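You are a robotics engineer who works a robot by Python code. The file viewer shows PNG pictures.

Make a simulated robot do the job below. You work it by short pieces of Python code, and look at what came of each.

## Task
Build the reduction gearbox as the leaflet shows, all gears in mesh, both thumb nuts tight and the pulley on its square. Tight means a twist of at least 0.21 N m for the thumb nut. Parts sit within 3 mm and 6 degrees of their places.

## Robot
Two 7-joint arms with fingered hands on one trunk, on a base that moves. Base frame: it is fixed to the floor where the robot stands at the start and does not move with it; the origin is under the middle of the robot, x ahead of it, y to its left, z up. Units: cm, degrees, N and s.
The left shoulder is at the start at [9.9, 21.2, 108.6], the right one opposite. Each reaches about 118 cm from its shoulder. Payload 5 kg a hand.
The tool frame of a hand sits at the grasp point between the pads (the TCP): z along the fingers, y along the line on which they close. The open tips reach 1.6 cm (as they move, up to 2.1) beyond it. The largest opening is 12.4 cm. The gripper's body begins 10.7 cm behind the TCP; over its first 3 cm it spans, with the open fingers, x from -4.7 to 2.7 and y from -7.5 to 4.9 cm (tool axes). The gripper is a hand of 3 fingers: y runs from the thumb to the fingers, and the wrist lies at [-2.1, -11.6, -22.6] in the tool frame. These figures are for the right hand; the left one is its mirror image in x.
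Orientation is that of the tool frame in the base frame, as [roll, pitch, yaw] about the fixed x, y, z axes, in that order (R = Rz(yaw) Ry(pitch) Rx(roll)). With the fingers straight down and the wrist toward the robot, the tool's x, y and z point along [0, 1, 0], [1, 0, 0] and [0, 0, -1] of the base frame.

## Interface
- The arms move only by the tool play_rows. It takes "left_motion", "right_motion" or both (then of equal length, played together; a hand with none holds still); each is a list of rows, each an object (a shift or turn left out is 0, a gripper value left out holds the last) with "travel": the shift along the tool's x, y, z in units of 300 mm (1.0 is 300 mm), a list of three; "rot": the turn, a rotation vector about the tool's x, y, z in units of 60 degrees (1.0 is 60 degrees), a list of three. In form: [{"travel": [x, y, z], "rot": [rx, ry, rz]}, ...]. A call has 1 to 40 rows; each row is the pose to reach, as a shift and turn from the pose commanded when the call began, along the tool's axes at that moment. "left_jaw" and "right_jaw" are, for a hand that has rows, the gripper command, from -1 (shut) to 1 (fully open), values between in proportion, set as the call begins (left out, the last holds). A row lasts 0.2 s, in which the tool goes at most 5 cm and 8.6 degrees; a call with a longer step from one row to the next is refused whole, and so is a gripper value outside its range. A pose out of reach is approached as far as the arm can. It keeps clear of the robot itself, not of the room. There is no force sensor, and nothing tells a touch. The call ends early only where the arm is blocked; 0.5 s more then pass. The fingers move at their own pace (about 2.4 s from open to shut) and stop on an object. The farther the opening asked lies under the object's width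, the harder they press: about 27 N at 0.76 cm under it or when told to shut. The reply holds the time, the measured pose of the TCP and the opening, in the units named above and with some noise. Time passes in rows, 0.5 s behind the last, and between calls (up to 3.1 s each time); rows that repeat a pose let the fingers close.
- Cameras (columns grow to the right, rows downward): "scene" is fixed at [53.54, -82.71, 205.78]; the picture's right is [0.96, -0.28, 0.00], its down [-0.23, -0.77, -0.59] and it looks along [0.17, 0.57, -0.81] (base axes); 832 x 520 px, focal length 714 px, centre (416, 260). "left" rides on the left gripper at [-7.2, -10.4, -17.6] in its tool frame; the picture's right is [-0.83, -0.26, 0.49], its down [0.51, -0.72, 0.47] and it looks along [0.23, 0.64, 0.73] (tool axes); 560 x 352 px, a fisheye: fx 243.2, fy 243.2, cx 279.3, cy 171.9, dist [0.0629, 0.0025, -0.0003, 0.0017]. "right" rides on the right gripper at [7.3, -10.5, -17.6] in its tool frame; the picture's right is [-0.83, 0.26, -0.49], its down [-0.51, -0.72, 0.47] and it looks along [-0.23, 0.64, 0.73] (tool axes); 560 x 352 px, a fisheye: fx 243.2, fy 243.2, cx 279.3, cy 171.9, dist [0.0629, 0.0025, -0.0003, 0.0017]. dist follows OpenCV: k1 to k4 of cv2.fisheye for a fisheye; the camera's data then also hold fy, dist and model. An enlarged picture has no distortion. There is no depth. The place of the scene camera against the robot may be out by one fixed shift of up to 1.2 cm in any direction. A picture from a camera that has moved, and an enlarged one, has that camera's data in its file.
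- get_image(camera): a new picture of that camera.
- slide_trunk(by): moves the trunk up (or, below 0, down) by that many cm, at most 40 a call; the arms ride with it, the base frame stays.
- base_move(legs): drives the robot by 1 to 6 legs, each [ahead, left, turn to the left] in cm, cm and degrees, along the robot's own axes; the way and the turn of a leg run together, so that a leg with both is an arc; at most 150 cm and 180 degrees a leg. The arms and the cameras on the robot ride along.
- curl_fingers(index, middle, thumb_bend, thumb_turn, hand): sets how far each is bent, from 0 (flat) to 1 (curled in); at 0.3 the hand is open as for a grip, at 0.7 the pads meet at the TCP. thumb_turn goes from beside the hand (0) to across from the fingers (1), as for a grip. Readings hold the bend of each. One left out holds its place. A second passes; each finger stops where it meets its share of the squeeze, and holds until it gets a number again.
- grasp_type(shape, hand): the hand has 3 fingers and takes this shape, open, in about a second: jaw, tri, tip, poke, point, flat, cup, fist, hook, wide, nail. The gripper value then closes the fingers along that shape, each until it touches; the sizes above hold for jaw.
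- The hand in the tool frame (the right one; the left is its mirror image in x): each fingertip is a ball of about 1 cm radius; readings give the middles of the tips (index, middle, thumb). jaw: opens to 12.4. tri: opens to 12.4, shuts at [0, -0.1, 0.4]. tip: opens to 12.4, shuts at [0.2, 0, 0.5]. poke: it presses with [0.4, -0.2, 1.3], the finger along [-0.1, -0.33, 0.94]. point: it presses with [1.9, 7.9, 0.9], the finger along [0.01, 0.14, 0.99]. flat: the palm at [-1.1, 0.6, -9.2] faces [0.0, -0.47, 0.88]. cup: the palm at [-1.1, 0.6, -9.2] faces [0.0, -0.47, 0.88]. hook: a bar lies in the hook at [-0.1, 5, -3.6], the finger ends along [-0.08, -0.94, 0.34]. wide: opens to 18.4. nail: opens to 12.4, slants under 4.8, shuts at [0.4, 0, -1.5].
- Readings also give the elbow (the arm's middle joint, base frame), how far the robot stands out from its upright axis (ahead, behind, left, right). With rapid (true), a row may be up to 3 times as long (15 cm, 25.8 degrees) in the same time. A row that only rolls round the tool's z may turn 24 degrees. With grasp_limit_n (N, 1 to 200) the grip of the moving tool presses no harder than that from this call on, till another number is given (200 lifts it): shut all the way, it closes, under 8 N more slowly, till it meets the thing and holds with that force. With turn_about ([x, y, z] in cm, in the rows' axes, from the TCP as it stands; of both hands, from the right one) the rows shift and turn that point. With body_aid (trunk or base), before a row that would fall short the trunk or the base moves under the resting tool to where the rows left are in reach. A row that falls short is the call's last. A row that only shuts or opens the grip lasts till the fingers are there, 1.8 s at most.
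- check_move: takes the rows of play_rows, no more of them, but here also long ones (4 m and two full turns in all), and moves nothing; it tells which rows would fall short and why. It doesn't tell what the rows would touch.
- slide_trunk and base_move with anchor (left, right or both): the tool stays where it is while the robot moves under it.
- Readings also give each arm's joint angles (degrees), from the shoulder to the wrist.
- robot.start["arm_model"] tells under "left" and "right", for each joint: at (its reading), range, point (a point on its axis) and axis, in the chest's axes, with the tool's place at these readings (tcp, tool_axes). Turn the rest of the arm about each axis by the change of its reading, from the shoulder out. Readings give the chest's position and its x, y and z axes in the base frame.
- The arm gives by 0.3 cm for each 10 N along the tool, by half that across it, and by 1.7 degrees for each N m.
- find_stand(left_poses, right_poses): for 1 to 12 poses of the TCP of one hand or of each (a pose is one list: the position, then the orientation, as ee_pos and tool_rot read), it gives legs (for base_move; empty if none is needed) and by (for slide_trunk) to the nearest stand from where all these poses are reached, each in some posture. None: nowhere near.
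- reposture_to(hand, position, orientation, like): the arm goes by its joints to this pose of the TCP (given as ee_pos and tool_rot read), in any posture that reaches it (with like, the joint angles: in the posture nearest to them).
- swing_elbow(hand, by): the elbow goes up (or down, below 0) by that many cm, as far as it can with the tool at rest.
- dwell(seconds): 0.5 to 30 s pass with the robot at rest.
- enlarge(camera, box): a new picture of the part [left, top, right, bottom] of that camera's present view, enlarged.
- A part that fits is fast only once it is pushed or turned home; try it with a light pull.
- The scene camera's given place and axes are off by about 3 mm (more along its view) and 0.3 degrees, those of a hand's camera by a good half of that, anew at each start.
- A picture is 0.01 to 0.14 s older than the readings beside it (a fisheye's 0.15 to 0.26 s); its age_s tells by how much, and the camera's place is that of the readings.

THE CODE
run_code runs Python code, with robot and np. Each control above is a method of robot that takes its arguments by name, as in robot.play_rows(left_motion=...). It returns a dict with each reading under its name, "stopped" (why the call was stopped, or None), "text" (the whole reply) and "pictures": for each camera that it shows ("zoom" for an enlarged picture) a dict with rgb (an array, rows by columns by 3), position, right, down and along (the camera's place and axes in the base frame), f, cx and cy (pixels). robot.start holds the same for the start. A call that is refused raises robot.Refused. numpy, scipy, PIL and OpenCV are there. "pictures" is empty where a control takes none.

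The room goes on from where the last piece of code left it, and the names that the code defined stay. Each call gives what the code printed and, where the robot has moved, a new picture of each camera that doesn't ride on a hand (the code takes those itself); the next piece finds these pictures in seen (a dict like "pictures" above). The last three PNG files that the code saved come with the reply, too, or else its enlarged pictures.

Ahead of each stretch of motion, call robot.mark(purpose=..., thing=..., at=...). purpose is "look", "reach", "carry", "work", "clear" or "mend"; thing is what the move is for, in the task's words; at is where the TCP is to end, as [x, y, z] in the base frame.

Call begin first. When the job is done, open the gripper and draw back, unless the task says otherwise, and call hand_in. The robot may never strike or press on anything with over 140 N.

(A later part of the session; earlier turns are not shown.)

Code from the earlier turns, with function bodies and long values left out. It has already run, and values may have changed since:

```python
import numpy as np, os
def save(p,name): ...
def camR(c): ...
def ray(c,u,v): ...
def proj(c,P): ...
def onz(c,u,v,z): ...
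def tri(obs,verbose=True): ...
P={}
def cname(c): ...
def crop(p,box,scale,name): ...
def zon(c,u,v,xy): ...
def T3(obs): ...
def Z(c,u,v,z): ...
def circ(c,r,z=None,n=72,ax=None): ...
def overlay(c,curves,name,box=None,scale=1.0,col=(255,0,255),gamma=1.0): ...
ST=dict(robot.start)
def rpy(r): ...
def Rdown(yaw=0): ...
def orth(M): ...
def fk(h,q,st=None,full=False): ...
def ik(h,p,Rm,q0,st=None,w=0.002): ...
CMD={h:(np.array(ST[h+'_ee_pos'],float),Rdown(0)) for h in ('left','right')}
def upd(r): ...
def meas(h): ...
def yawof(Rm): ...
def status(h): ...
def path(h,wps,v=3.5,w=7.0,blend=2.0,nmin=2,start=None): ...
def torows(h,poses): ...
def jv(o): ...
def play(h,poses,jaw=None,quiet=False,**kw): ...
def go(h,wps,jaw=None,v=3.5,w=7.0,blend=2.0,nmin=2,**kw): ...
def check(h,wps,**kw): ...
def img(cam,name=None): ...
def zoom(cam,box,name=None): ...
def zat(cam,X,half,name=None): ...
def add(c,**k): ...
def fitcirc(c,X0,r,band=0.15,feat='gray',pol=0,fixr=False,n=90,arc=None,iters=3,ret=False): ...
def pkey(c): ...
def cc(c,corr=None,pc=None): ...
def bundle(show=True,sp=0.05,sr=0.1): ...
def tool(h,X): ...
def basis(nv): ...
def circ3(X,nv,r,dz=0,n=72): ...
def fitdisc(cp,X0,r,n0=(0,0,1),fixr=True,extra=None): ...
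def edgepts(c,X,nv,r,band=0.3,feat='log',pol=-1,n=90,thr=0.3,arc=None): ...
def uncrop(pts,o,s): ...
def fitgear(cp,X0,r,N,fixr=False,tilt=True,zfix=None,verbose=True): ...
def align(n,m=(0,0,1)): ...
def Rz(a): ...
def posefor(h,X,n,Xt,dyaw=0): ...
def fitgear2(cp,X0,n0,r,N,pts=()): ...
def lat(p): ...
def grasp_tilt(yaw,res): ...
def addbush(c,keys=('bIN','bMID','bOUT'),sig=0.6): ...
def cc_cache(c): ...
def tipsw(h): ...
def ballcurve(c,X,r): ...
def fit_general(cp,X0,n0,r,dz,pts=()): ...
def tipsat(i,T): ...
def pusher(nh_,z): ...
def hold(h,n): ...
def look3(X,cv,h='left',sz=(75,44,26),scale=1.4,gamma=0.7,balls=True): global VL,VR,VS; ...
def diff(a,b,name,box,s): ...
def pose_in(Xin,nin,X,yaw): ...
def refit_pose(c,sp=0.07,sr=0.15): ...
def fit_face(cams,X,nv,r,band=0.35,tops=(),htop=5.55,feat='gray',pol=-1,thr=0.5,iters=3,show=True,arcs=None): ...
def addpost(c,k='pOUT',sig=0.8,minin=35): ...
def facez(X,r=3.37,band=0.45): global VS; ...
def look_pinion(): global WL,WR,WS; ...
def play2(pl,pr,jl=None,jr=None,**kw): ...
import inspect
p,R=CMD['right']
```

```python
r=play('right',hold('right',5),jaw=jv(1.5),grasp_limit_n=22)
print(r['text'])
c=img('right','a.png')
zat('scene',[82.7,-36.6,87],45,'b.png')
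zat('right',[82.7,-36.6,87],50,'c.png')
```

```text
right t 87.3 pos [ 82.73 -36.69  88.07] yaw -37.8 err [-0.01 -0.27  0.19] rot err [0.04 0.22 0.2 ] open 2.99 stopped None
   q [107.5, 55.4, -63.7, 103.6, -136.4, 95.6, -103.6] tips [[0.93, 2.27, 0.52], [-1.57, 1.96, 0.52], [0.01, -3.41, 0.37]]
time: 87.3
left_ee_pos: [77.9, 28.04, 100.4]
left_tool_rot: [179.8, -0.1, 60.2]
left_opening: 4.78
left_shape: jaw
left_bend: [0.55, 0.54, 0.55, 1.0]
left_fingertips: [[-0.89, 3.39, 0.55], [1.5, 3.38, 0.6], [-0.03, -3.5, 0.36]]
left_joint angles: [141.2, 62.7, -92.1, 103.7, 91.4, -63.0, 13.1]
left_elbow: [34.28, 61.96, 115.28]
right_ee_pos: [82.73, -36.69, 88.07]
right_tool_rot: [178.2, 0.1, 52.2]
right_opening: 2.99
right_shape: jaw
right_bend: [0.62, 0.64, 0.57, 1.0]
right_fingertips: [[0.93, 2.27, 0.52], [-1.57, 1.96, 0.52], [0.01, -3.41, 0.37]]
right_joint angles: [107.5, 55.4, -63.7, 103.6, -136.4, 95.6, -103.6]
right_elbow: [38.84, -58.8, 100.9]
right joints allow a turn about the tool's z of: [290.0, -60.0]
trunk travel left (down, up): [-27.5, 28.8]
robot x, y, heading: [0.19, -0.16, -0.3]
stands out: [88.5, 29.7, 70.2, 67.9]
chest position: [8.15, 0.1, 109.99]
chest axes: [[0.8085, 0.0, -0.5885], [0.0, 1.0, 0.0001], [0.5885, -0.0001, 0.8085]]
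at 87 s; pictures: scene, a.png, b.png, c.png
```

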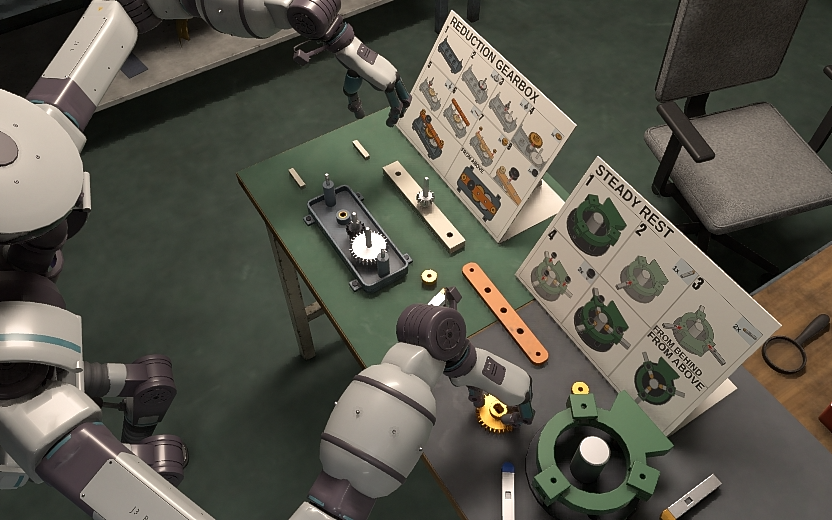

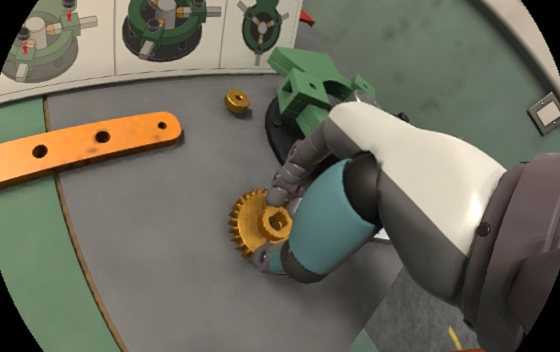

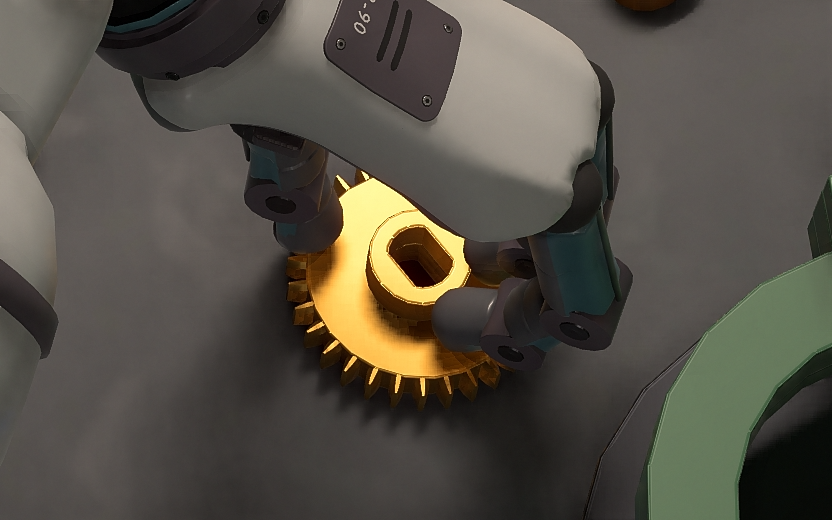

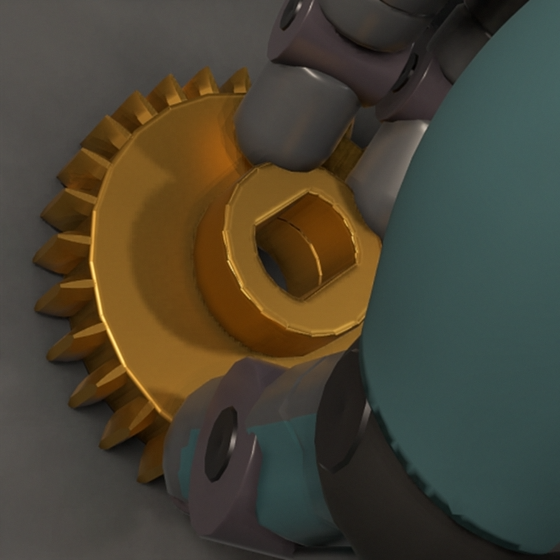

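```python
T=tipsw('right'); print(T)
th=T[2]
cS=zat('scene',th,18,'a.png')
cR=zat('right',th,22,'b.png')
cL=zat('left',[82.7,-36.6,87],20,'c.png')
print(P['brassF'], np.linalg.norm((th-P['brassF'])[:2]))
```

```text
[array([ 85.11, -37.36,  87.62]), array([ 83.33, -39.14,  87.61]), array([ 80.05, -34.6 ,  87.59])]
[ 82.65 -36.85  86.4 ] 3.4420733387017064
at 87 s; pictures: a.png, b.png, c.png
```

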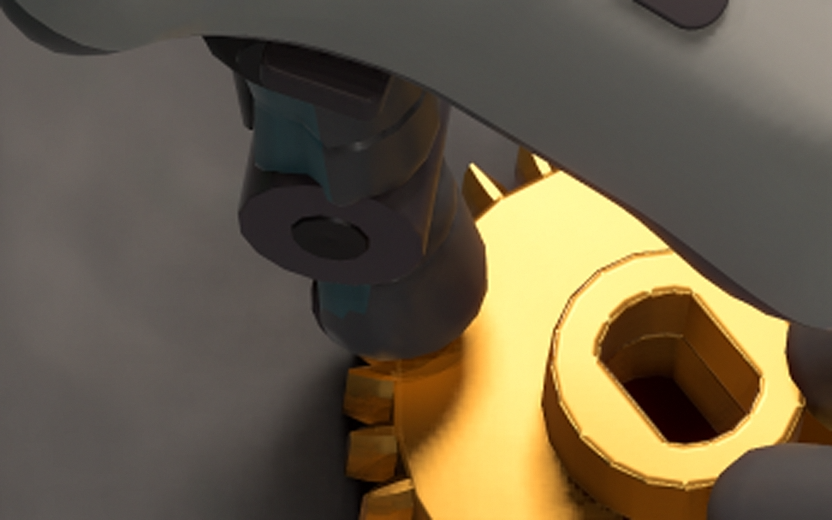

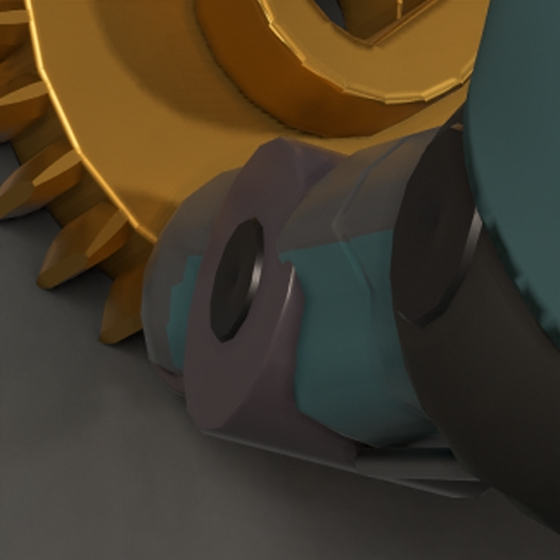

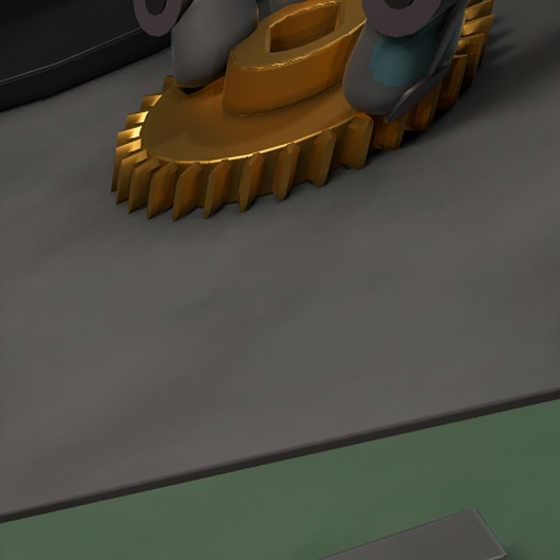

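```python
robot.mark(purpose='reach',thing='brass gear',at=[82.74,-36.45,87.75])
p,R=CMD['right']
r=play('right',[(p+np.array([0,0,0.25]),R)]*2,jaw=jv(4.5))
p2=np.array([82.76,-36.47,87.78])
r=play('right',[(p+np.array([0,0,0.25]),R)]*2+[(p2,R)]*2,jaw=jv(3.2))
print(tipsw('right'))
zat('scene',[82.7,-36.6,87],35,'a.png')
zat('right',[82.7,-36.6,87],45,'b.png')
cL=zat('left',[82.7,-36.6,87],16,'c.png')
```

```text
right t 88.2 pos [ 82.64 -36.49  88.29] yaw -37.8 err [-0.1  -0.07  0.16] rot err [-0.02  0.14  0.2 ] open 3.7 stopped None
   q [107.6, 55.4, -63.7, 103.9, -136.5, 95.9, -103.5] tips [[0.89, 2.6, 0.5], [-1.63, 2.34, 0.49], [-0.02, -3.69, 0.39]]
right t 90.0 pos [ 82.66 -36.61  88.24] yaw -38.1 err [-0.1  -0.14  0.46] rot err [ 0.2  0.1 -0.1] open 2.94 stopped None
   q [107.6, 55.4, -63.6, 103.6, -136.4, 95.7, -103.6] tips [[0.89, 2.3, 0.49], [-1.53, 2.28, 0.38], [0.0, -2.5, 0.32]]
[array([ 85.03, -37.34,  87.82]), array([ 83.52, -39.23,  87.93]), array([ 80.7 , -35.07,  87.84])]
at 90 s; pictures: scene, a.png, b.png, c.png
```

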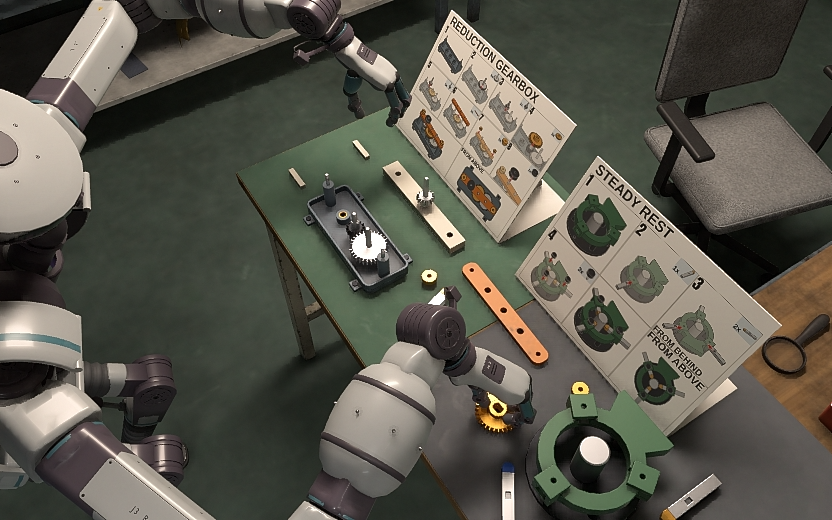

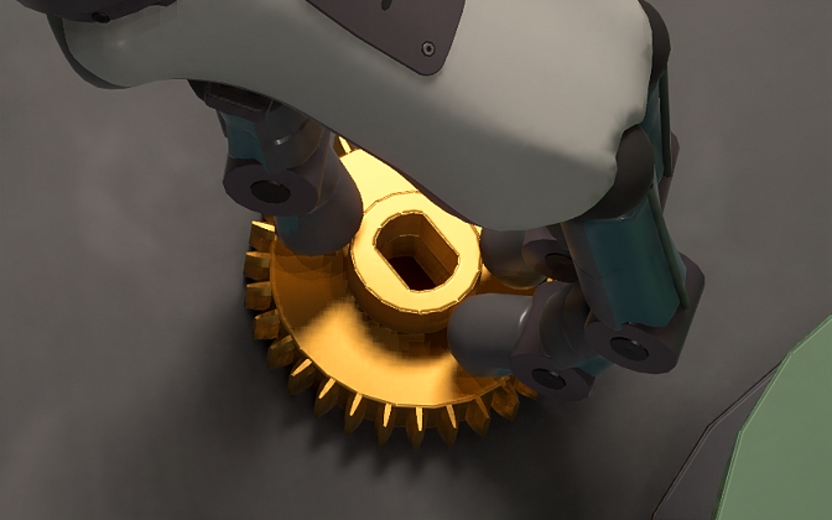

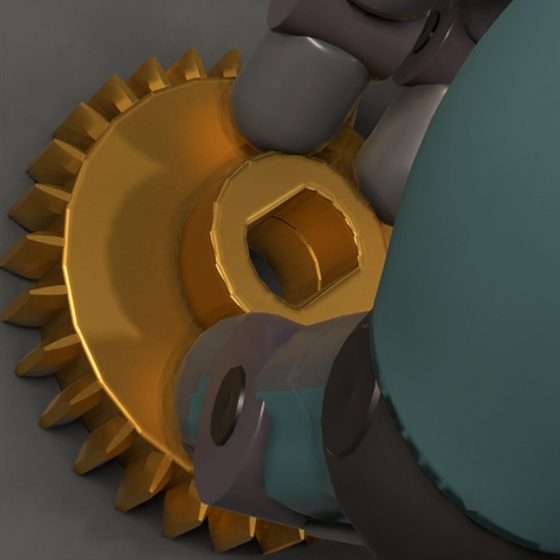

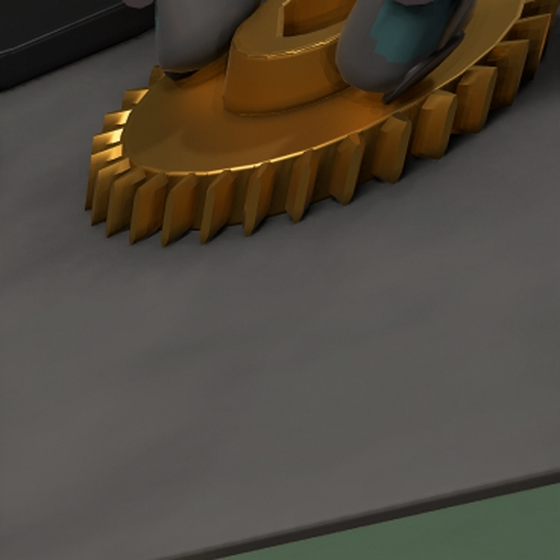

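```python
p,R=CMD['right']
p1=p+np.array([0,0,0.22])
r=play('right',[(p1,R)]*5,jaw=jv(1.9),grasp_limit_n=24)
zat('scene',[82.7,-36.6,87],35,'a.png')
zat('right',[82.7,-36.6,87],45,'b.png')
cL=zat('left',[82.7,-36.6,87],16,'c.png')
print(tipsw('right'))
```

```text
right t 91.2 pos [ 82.61 -36.56  88.24] yaw -38.0 err [-0.15 -0.09  0.24] rot err [0.14 0.02 0.  ] open 2.58 stopped None
   q [107.6, 55.4, -63.7, 103.8, -136.5, 95.8, -103.5] tips [[0.76, 2.15, 0.37], [-1.46, 1.98, 0.39], [0.12, -2.21, 0.32]]
[array([ 84.78, -37.29,  87.94]), array([ 83.28, -38.94,  87.91]), array([ 80.95, -35.11,  87.85])]
at 91 s; pictures: scene, a.png, b.png, c.png
```

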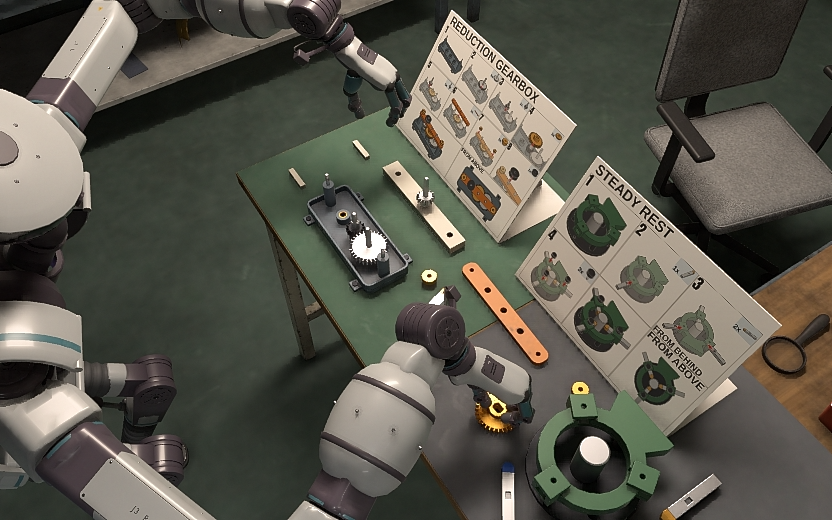

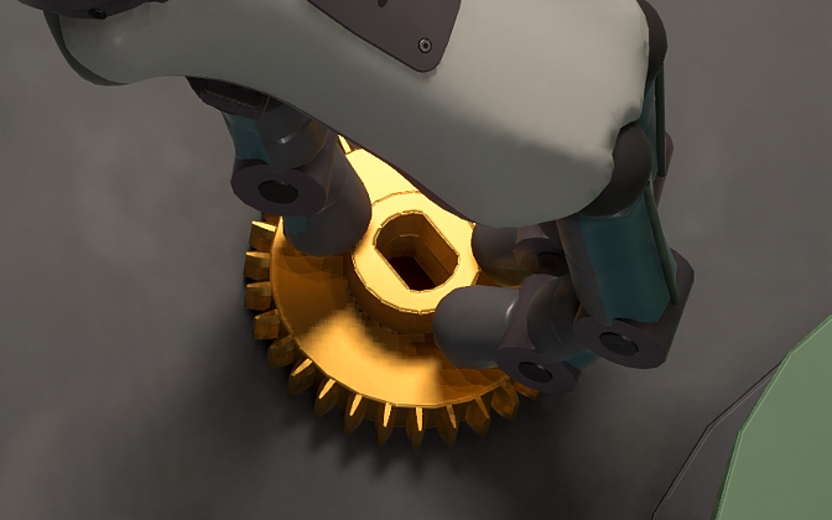

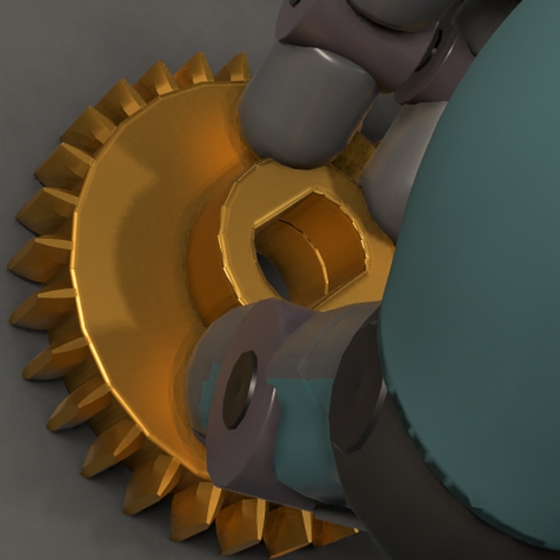

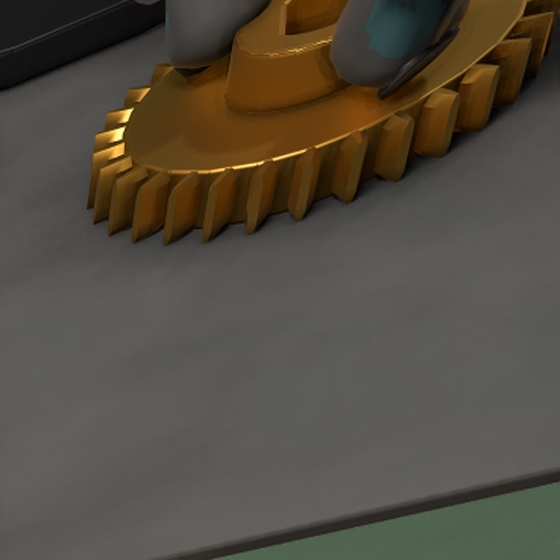

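```python
robot.mark(purpose='carry',thing='brass gear',at=[67.94,8.35,92.7])
p,R=CMD['right']
r=play('right',[(p+np.array([0,0,0.3]),R),(p+np.array([0,0,0.7]),R),(p+np.array([0,0,1.1]),R)])
zat('scene',[82.7,-36.6,88.1],35,'a.png')
cR=zat('right',[82.7,-36.6,88.1],45,'b.png')
cL=zat('left',[82.7,-36.6,87],16,'c.png')
print(tipsw('right'))
```

```text
right t 92.2 pos [ 82.85 -36.59  89.16] yaw -38.0 err [ 0.09 -0.12  0.06] rot err [ 0.06  0.08 -0.  ] open 2.09 stopped None
   q [108.4, 55.2, -63.4, 103.5, -136.0, 96.4, -104.1] tips [[0.8, 1.28, 0.2], [-1.51, 1.72, 0.35], [0.16, -1.27, 0.04]]
[array([ 84.36, -36.75,  89.  ]), array([ 83.28, -38.85,  88.87]), array([ 81.95, -35.68,  89.08])]
at 92 s; pictures: scene, a.png, b.png, c.png
```

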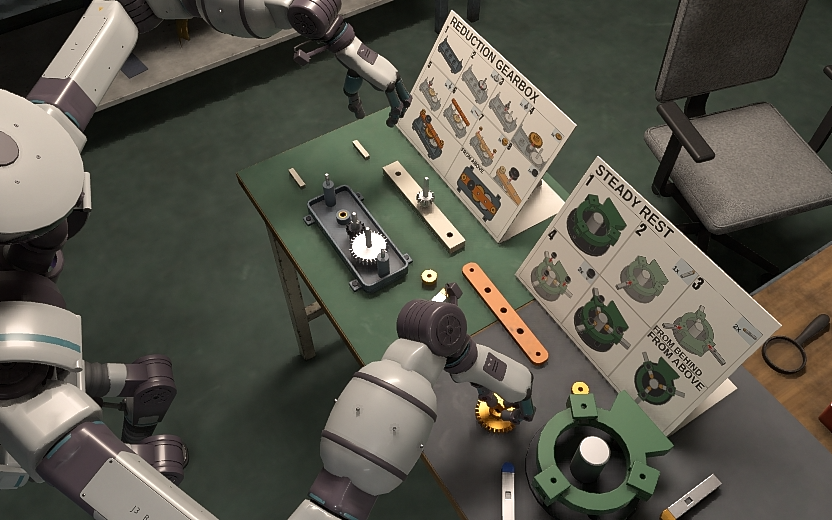

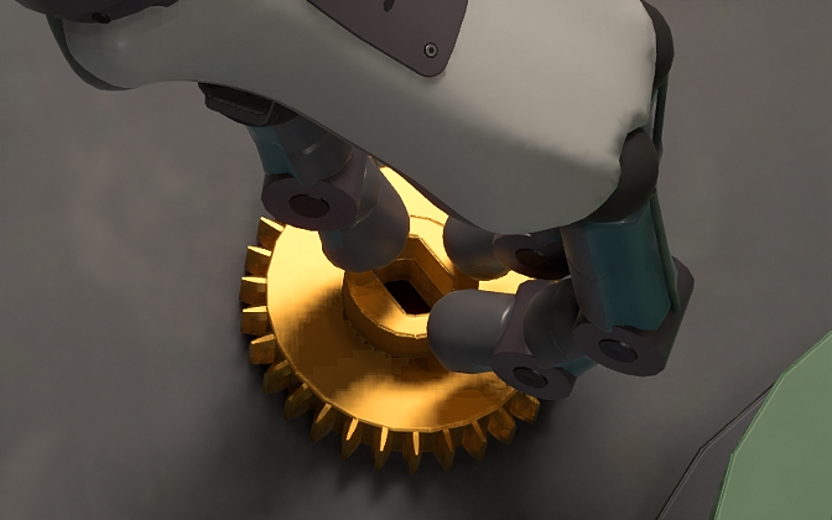

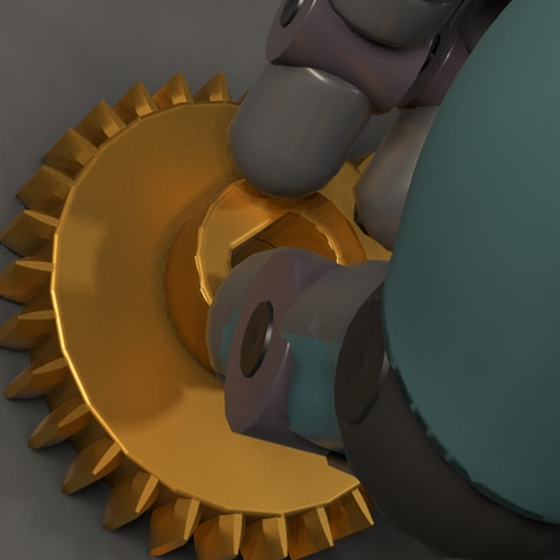

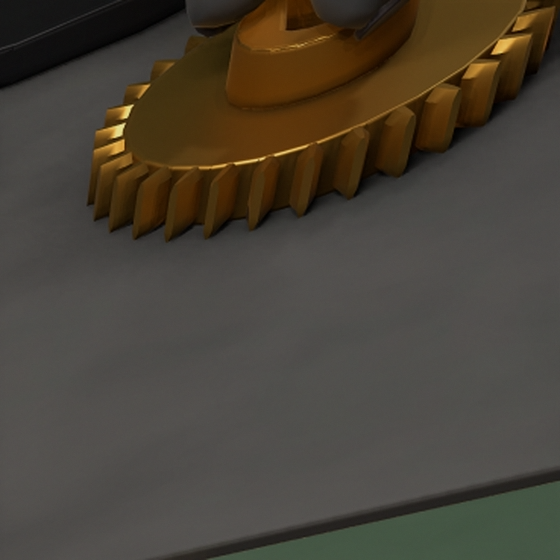

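```python
TL=tipsw('left'); print(TL)
c1=zat('scene',np.mean(TL,axis=0)+np.array([0,0,1.5]),30,'a.png')
c2=zat('left',TL[2],30,'b.png')
c3=zat('left',np.mean(tipsw('right'),axis=0),16,'c.png')
```

```text
[array([80.59, 25.67, 99.93]), array([81.77, 27.75, 99.88]), array([ 75.04,  29.84, 100.1 ])]
at 92 s; pictures: a.png, b.png, c.png
```

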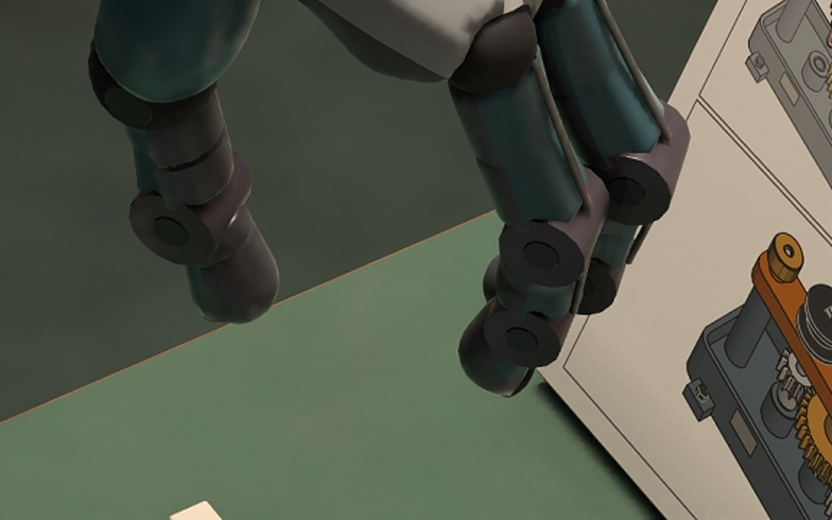

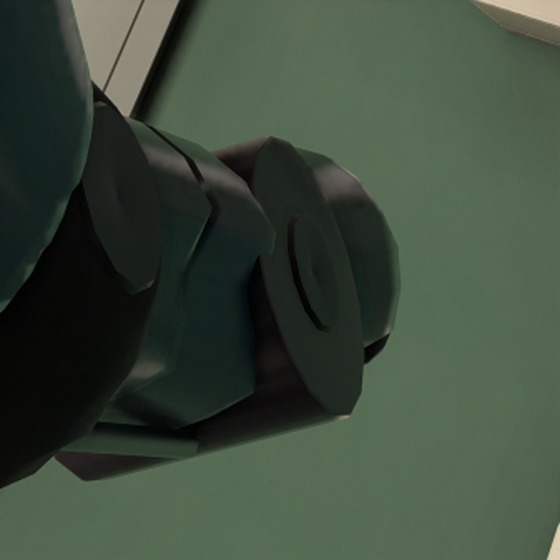

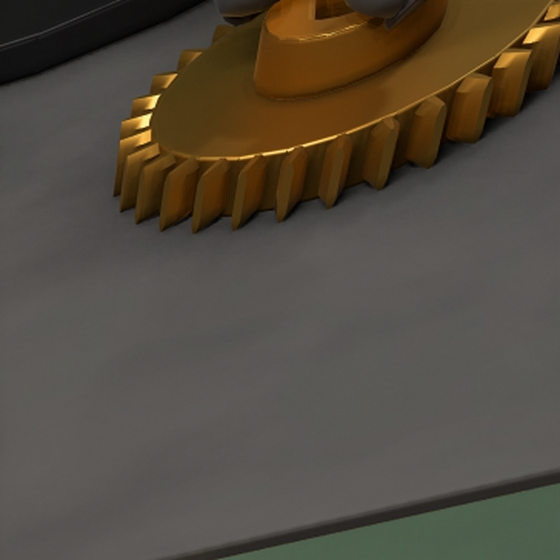

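```python
X0=np.array([82.6,-36.75,86.40])
cS=zat('scene',X0+np.array([0,0,0.6]),30); cR=zat('right',X0+np.array([0,0,0.6]),55); cL=zat('left',X0+np.array([0,0,-1]),20)
def cvb(X): return [circ(X[:2],3.985,X[2]-0.1),circ(X[:2],3.38,X[2]),circ(X[:2],1.58,X[2]+1.22),circ(X[:2],1.58,X[2])]
try:
    cv=cvb(X0)
except Exception as e:
    print(e)
overlay(cS,cv,'a.png'); overlay(cR,cv,'b.png',scale=1.4); overlay(cL,cv,'c.png',scale=1.4)
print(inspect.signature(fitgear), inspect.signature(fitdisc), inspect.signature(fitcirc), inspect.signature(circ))
```

```text
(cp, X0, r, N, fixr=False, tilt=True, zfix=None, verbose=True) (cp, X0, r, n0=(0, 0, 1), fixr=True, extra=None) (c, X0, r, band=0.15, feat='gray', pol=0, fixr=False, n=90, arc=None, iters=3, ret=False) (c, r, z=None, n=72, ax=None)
at 92 s; pictures: a.png, b.png, c.png
```

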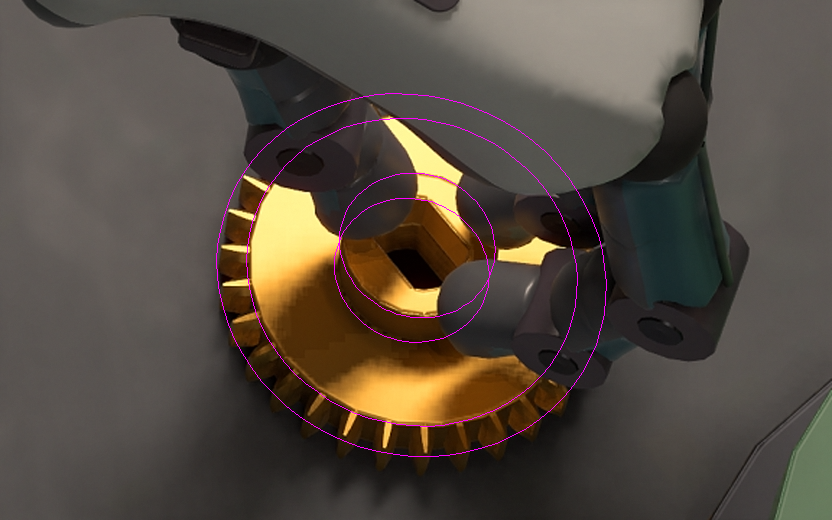

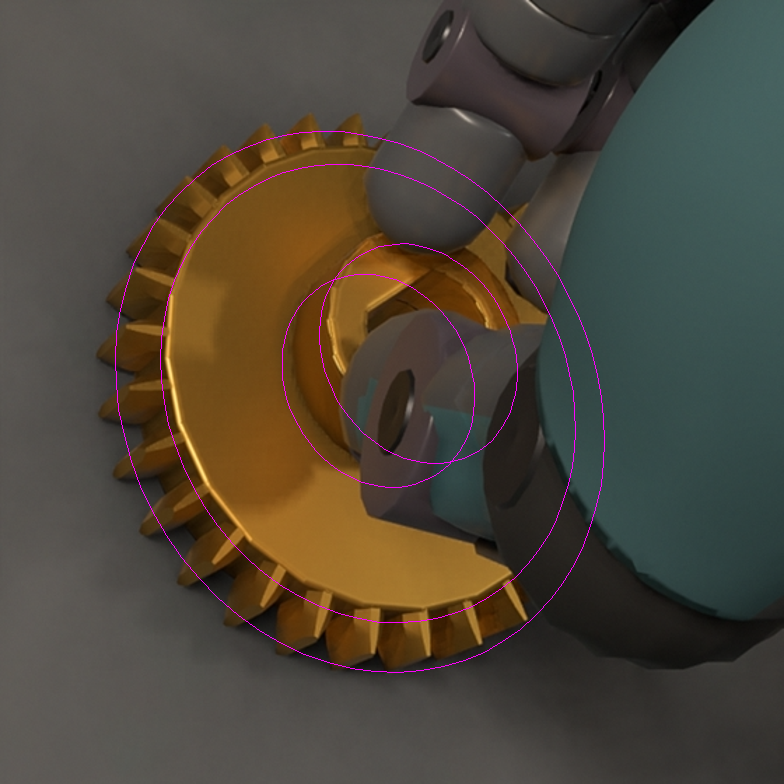

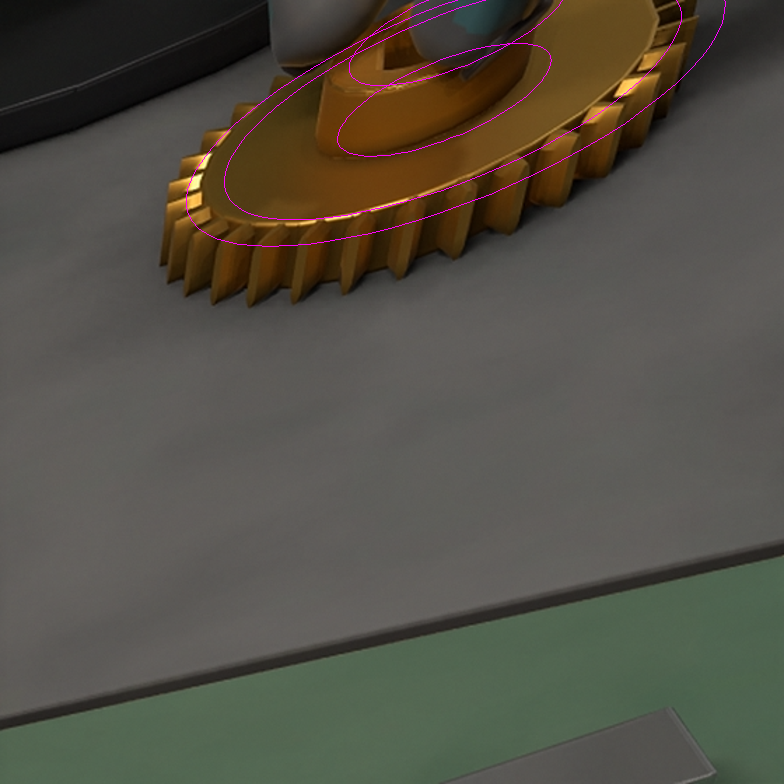

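```python
pts=[(168,356),(173,292),(185,430),(207,486),(245,535),(285,572),(332,597),(380,608),(430,608),(478,596),(200,225),(246,180),(300,154),(350,148)]
Xs=np.array([Z(cR,u/1.4,v/1.4,86.40) for u,v in pts])
from scipy.optimize import least_squares
s=least_squares(lambda x: np.linalg.norm(Xs[:,:2]-x[:2],axis=1)-x[2],[82.6,-36.75,3.38]); print(s.x, s.fun.round(2))
Xg=np.array([s.x[0],s.x[1],86.4])
print('tool',tool('right',Xg), 'scene-based', tool('right',X0))
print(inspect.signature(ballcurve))
T=tipsw('right')
cv=cvb(Xg)+[ballcurve(cR,t,r_) for t,r_ in zip(T,[0.9,0.9,1.05])]
overlay(cR,cv,'b.png',scale=1.4)
cv=cvb(X0)+[ballcurve(cS,t,r_) for t,r_ in zip(T,[0.9,0.9,1.05])]
overlay(cS,cv,'a.png')
print(meas('right'),CMD['right'])
```

```text
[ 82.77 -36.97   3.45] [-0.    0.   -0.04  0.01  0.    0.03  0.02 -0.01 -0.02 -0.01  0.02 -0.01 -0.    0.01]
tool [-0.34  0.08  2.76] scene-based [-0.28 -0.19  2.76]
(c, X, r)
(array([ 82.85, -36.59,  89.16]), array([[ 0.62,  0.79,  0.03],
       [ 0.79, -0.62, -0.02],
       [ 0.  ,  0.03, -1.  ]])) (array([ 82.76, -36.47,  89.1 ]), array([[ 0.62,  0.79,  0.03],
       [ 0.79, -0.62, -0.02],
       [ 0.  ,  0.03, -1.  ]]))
at 92 s; pictures: b.png, a.png
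```

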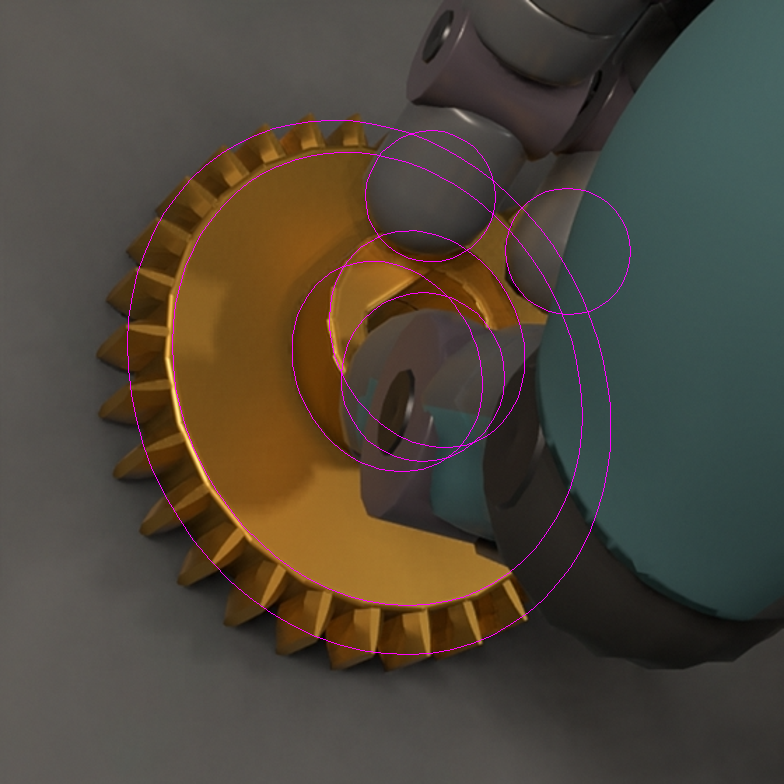

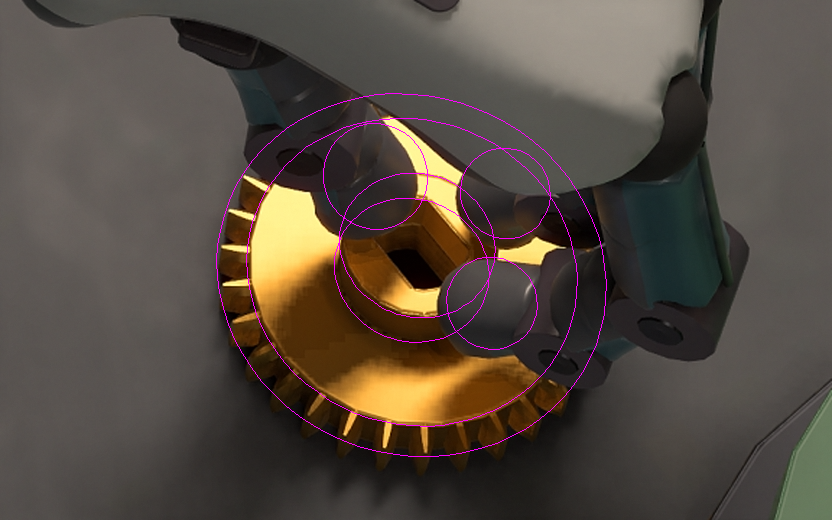

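```python
robot.mark(purpose='mend',thing='brass gear',at=[82.74,-36.45,87.75])
p,R=CMD['right']
R0=Rdown(-38)
pa=np.array([82.73,-36.46,89.1])
rows=[(pa,R0)]*3+[(np.array([82.73,-36.46,z]),R0) for z in (88.6,88.2,87.95,87.78)]
r=play('right',rows,jaw=jv(3.55))
T=tipsw('right'); print(T)
cS=zat('scene',X0+np.array([0,0,0.6]),30,'a.png'); cR=zat('right',X0+np.array([0,0,0.6]),45,'b.png'); cL=zat('left',X0+np.array([0,0,-1]),16,'c.png')
```

```text
right t 94.2 pos [ 82.75 -36.6   88.14] yaw -37.9 err [ 0.02 -0.14  0.36] rot err [ 0.16 -0.12  0.1 ] open 3.37 stopped None
   q [107.6, 55.1, -63.1, 102.5, -134.7, 95.8, -104.3] tips [[0.76, 2.77, 0.61], [-1.52, 2.67, 0.51], [0.08, -2.78, 0.26]]
[array([ 85.4 , -37.7 ,  87.53]), array([ 83.92, -39.44,  87.62]), array([ 80.61, -34.83,  87.88])]
at 94 s; pictures: scene, a.png, b.png, c.png
```

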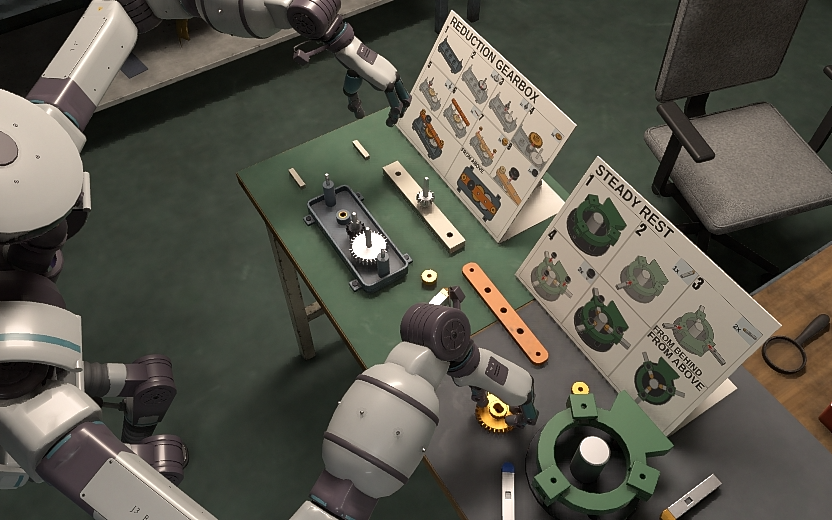

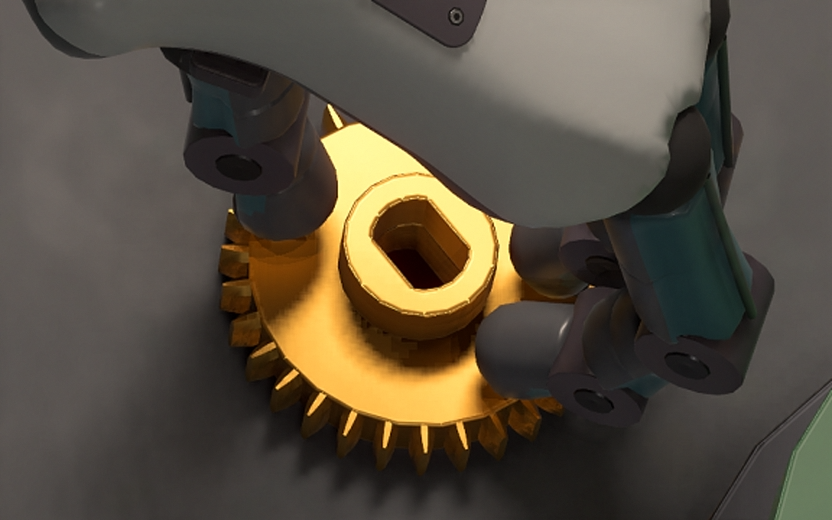

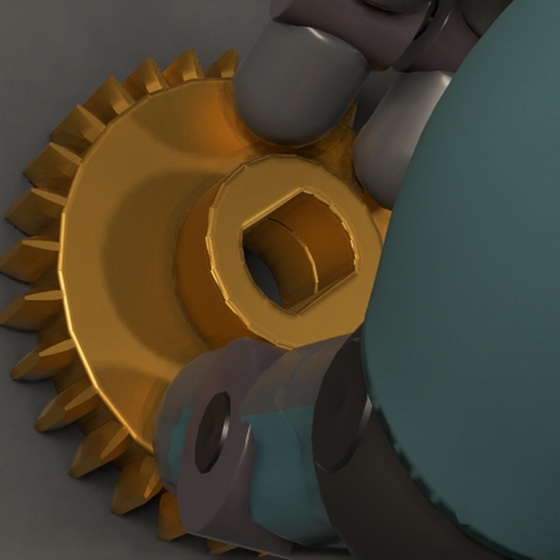

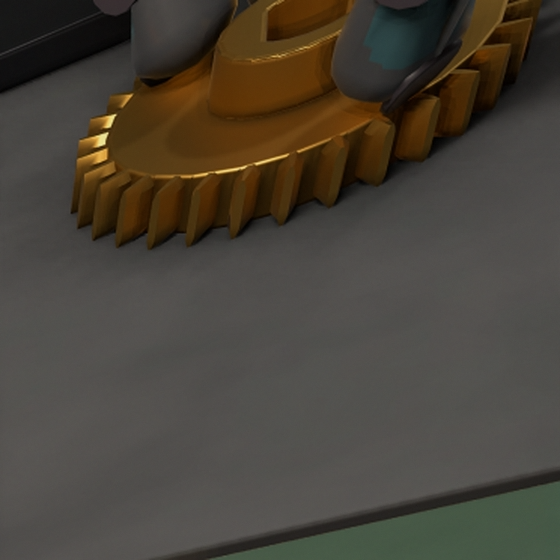

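```python
cS=zat('scene',[88,-46,90],90,'a.png')
cR=zat('right',[90,-42,91],70,'b.png')
cL=zat('left',[88,-46,88],30,'c.png')
```

```text
at 94 s; pictures: a.png, b.png, c.png
```

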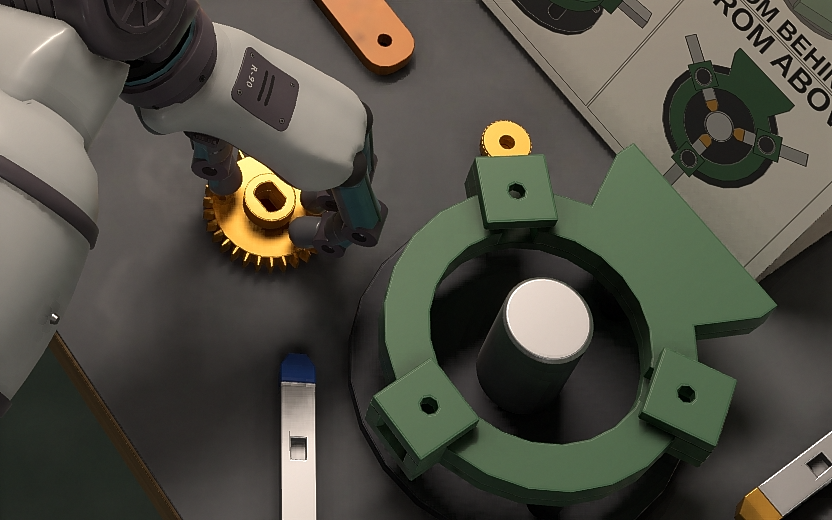

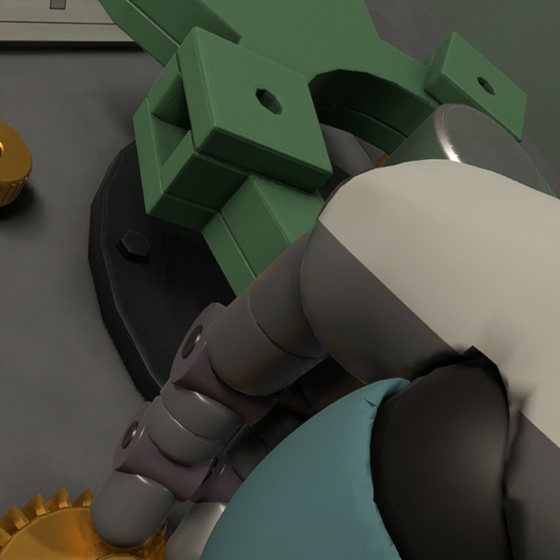

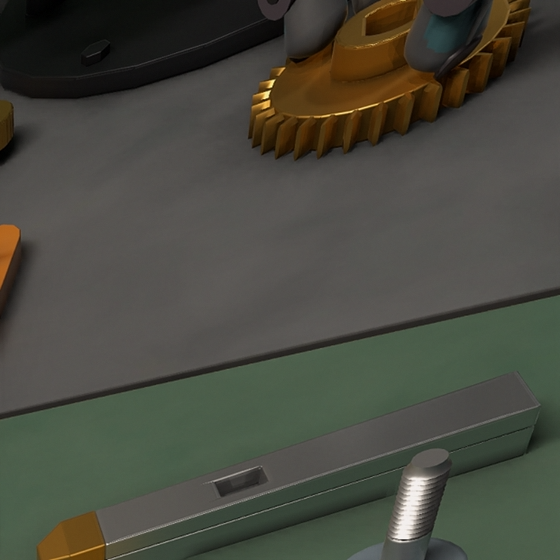

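```python
print('lug hole',T3([(cS,517,190),(cR,269,101)]))
print('lug corner',T3([(cS,484,228),(cR,332,172)]))
for uv in [(472,196),(440,212),(408,243),(390,280),(384,310),(388,360)]:
    print(uv,[Z(cS,*uv,z).round(1) for z in (91,92.5)])
print('edge',[Z(cS,*uv,85.25).round(1) for uv in [(60,332),(183,518)]])
print('jaw',[Z(cS,*uv,86.8).round(1) for uv in [(298,354),(298,518)]])
print(robot.grasp_type.__doc__)
```

```text
[ 95.11 -42.77  93.44] [0.03 0.03]
lug hole [ 95.11 -42.77  93.44]
[ 92.58 -44.22  93.27] [0.19 0.19]
lug corner [ 92.58 -44.22  93.27]
(472, 196) [array([ 93.3, -41.5,  91. ]), array([ 92.8, -42. ,  92.5])]
(440, 212) [array([ 91.1, -41.9,  91. ]), array([ 90.6, -42.4,  92.5])]
(408, 243) [array([ 88.5, -43.1,  91. ]), array([ 88.1, -43.6,  92.5])]
(390, 280) [array([ 86.7, -44.9,  91. ]), array([ 86.2, -45.4,  92.5])]
(384, 310) [array([ 85.6, -46.5,  91. ]), array([ 85.2, -47. ,  92.5])]
(388, 360) [array([ 84.7, -49.3,  91. ]), array([ 84.3, -49.7,  92.5])]
edge [array([ 68.2, -40.4,  85.2]), array([ 71.6, -52.8,  85.2])]
jaw [array([ 81. , -46.2,  86.8]), array([ 77.6, -55. ,  86.8])]
None
at 94 s; pictures: none, as the robot has not moved
```

```python
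robot.mark(purpose='mend',thing='brass gear',at=[82.7,-36.5,89.0])
R0=Rdown(-38)
rows=[(np.array([82.73,-36.46,89.0]),R0),(np.array([82.3,-36.1,90.4]),R0),(np.array([81.2,-35.25,91.2]),R0)]
r=play('right',rows)
r=robot.grasp_type(shape='nail',hand='right'); upd(r); status('right')
rows=[(np.array([81.2,-35.25,91.2]),R0)]*4+[(np.array([81.7,-35.65,90.9]),R0),(np.array([82.3,-36.1,90.3]),R0),(np.array([82.73,-36.46,89.6]),R0),(np.array([82.73,-36.46,89.0]),R0)]
r=play('right',rows,jaw=jv(4.3))
print(ST['right_bend'],tipsw('right'))
cS=zat('scene',X0+np.array([0,0,3]),45,'a.png'); cR=zat('right',X0+np.array([0,0,2]),70,'b.png'); cL=zat('left',X0+np.array([0,0,-1]),20,'c.png')
```

```text
right t 95.3 pos [ 81.32 -35.33  91.06] yaw -38.0 err [ 0.12 -0.08 -0.14] rot err [-0.04 -0.22 -0.  ] open 3.58 stopped None
   q [109.5, 55.1, -62.3, 105.1, -133.3, 99.5, -103.6] tips [[0.76, 2.77, 0.61], [-1.52, 2.67, 0.51], [0.0, -2.88, 0.43]]
right t 96.2 pos [ 81.28 -35.3   91.1 ] yaw -38.0 err [ 0.08 -0.05 -0.1 ] rot err [-0.06 -0.08 -0.  ] open 10.98 stopped None
   q [109.5, 55.0, -62.3, 105.1, -133.2, 99.6, -103.6] tips [[-0.02, 7.07, 0.24], [-1.26, -0.22, -5.13], [-0.01, -7.1, 0.29]]
right t 99.7 pos [ 82.76 -36.47  88.85] yaw -38.0 err [ 0.03 -0.01 -0.15] rot err [-0.06 -0.08 -0.  ] open 4.24 stopped None
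   q [108.3, 54.9, -62.9, 102.4, -134.4, 96.6, -104.7] tips [[0.3, 3.1, -1.54], [-1.23, -0.42, -5.72], [0.34, -3.16, -1.56]]
[0.67, 0.93, 0.49, 1.0] [array([ 85.39, -38.14,  90.4 ]), array([ 81.66, -37.17,  94.57]), array([ 80.48, -34.25,  90.4 ])]
at 100 s; pictures: scene, a.png, b.png, c.png
```

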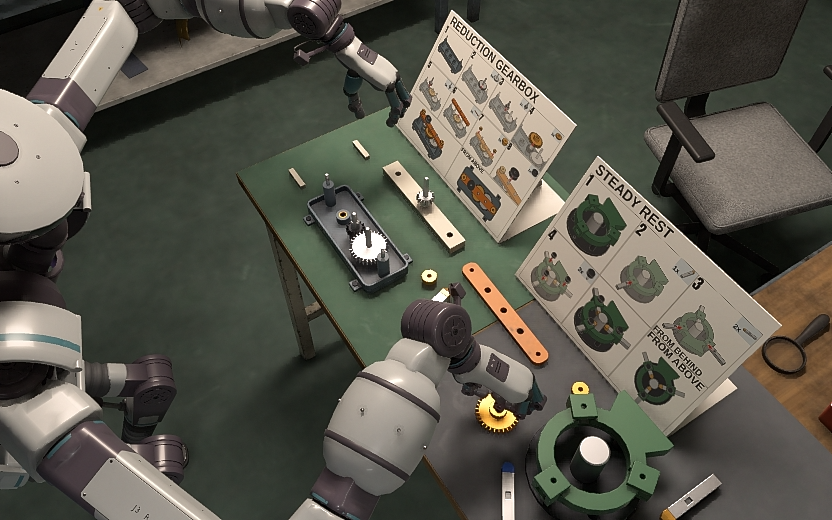

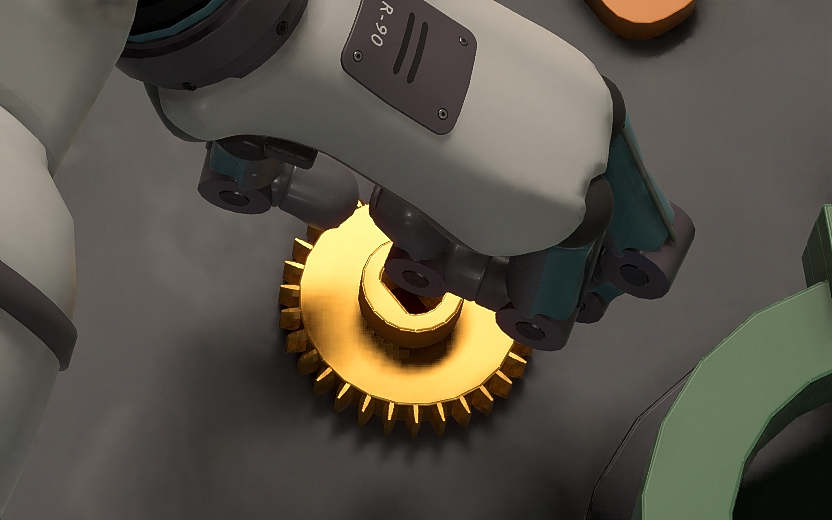

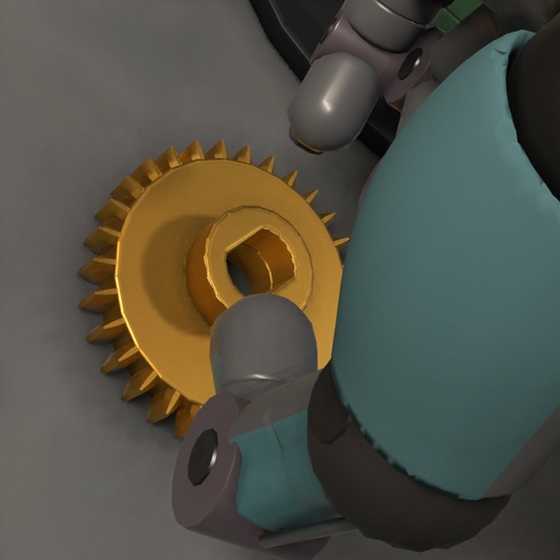

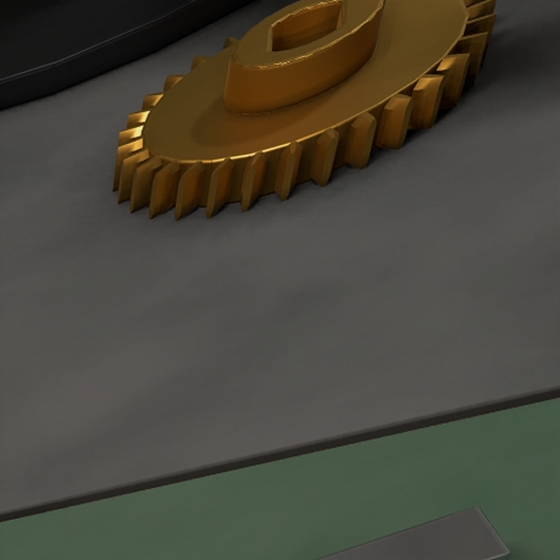

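```python
p,R=meas('right')
def onplane(c,u,v,axis,val,h='right'):
    p,R=meas(h)
    o=np.array(c['position'],float); d=ray(c,u,v)
    if isinstance(d,tuple): o,d=d
    ot=R.T@(o-p); dt=R.T@d
    t=(val-ot[axis])/dt[axis]
    return ot+t*dt
print('thumb DIP',onplane(cS,233,198,0,-0.85))
print('middle DIP',onplane(cS,415,278,0,-2.35),'middle PIP',onplane(cS,529,330,0,-2.45))
print('index PIP',onplane(cS,633,273,0,-0.5),'index DIP',onplane(cS,590,305,0,-0.7))
print('thumb DIP from right cam',onplane(cR,203,457,0,1.55))
T=tipsw('right')
c1=zat('right',T[0],22); 
overlay(c1,[ballcurve(c1,T[0],0.9)],'a.png')
c2=zat('scene',T[2],18); overlay(c2,[ballcurve(c2,T[2],1.05)],'b.png')
```

```text
thumb DIP [-0.85 -6.28 -4.19]
middle DIP [-2.35 -0.34 -6.4 ] middle PIP [-2.45  3.17 -5.91]
index PIP [-0.5   5.46 -7.64] index DIP [-0.7   4.58 -5.16]
thumb DIP from right cam [ 1.55 -5.85 -3.05]
at 100 s; pictures: a.png, b.png
```

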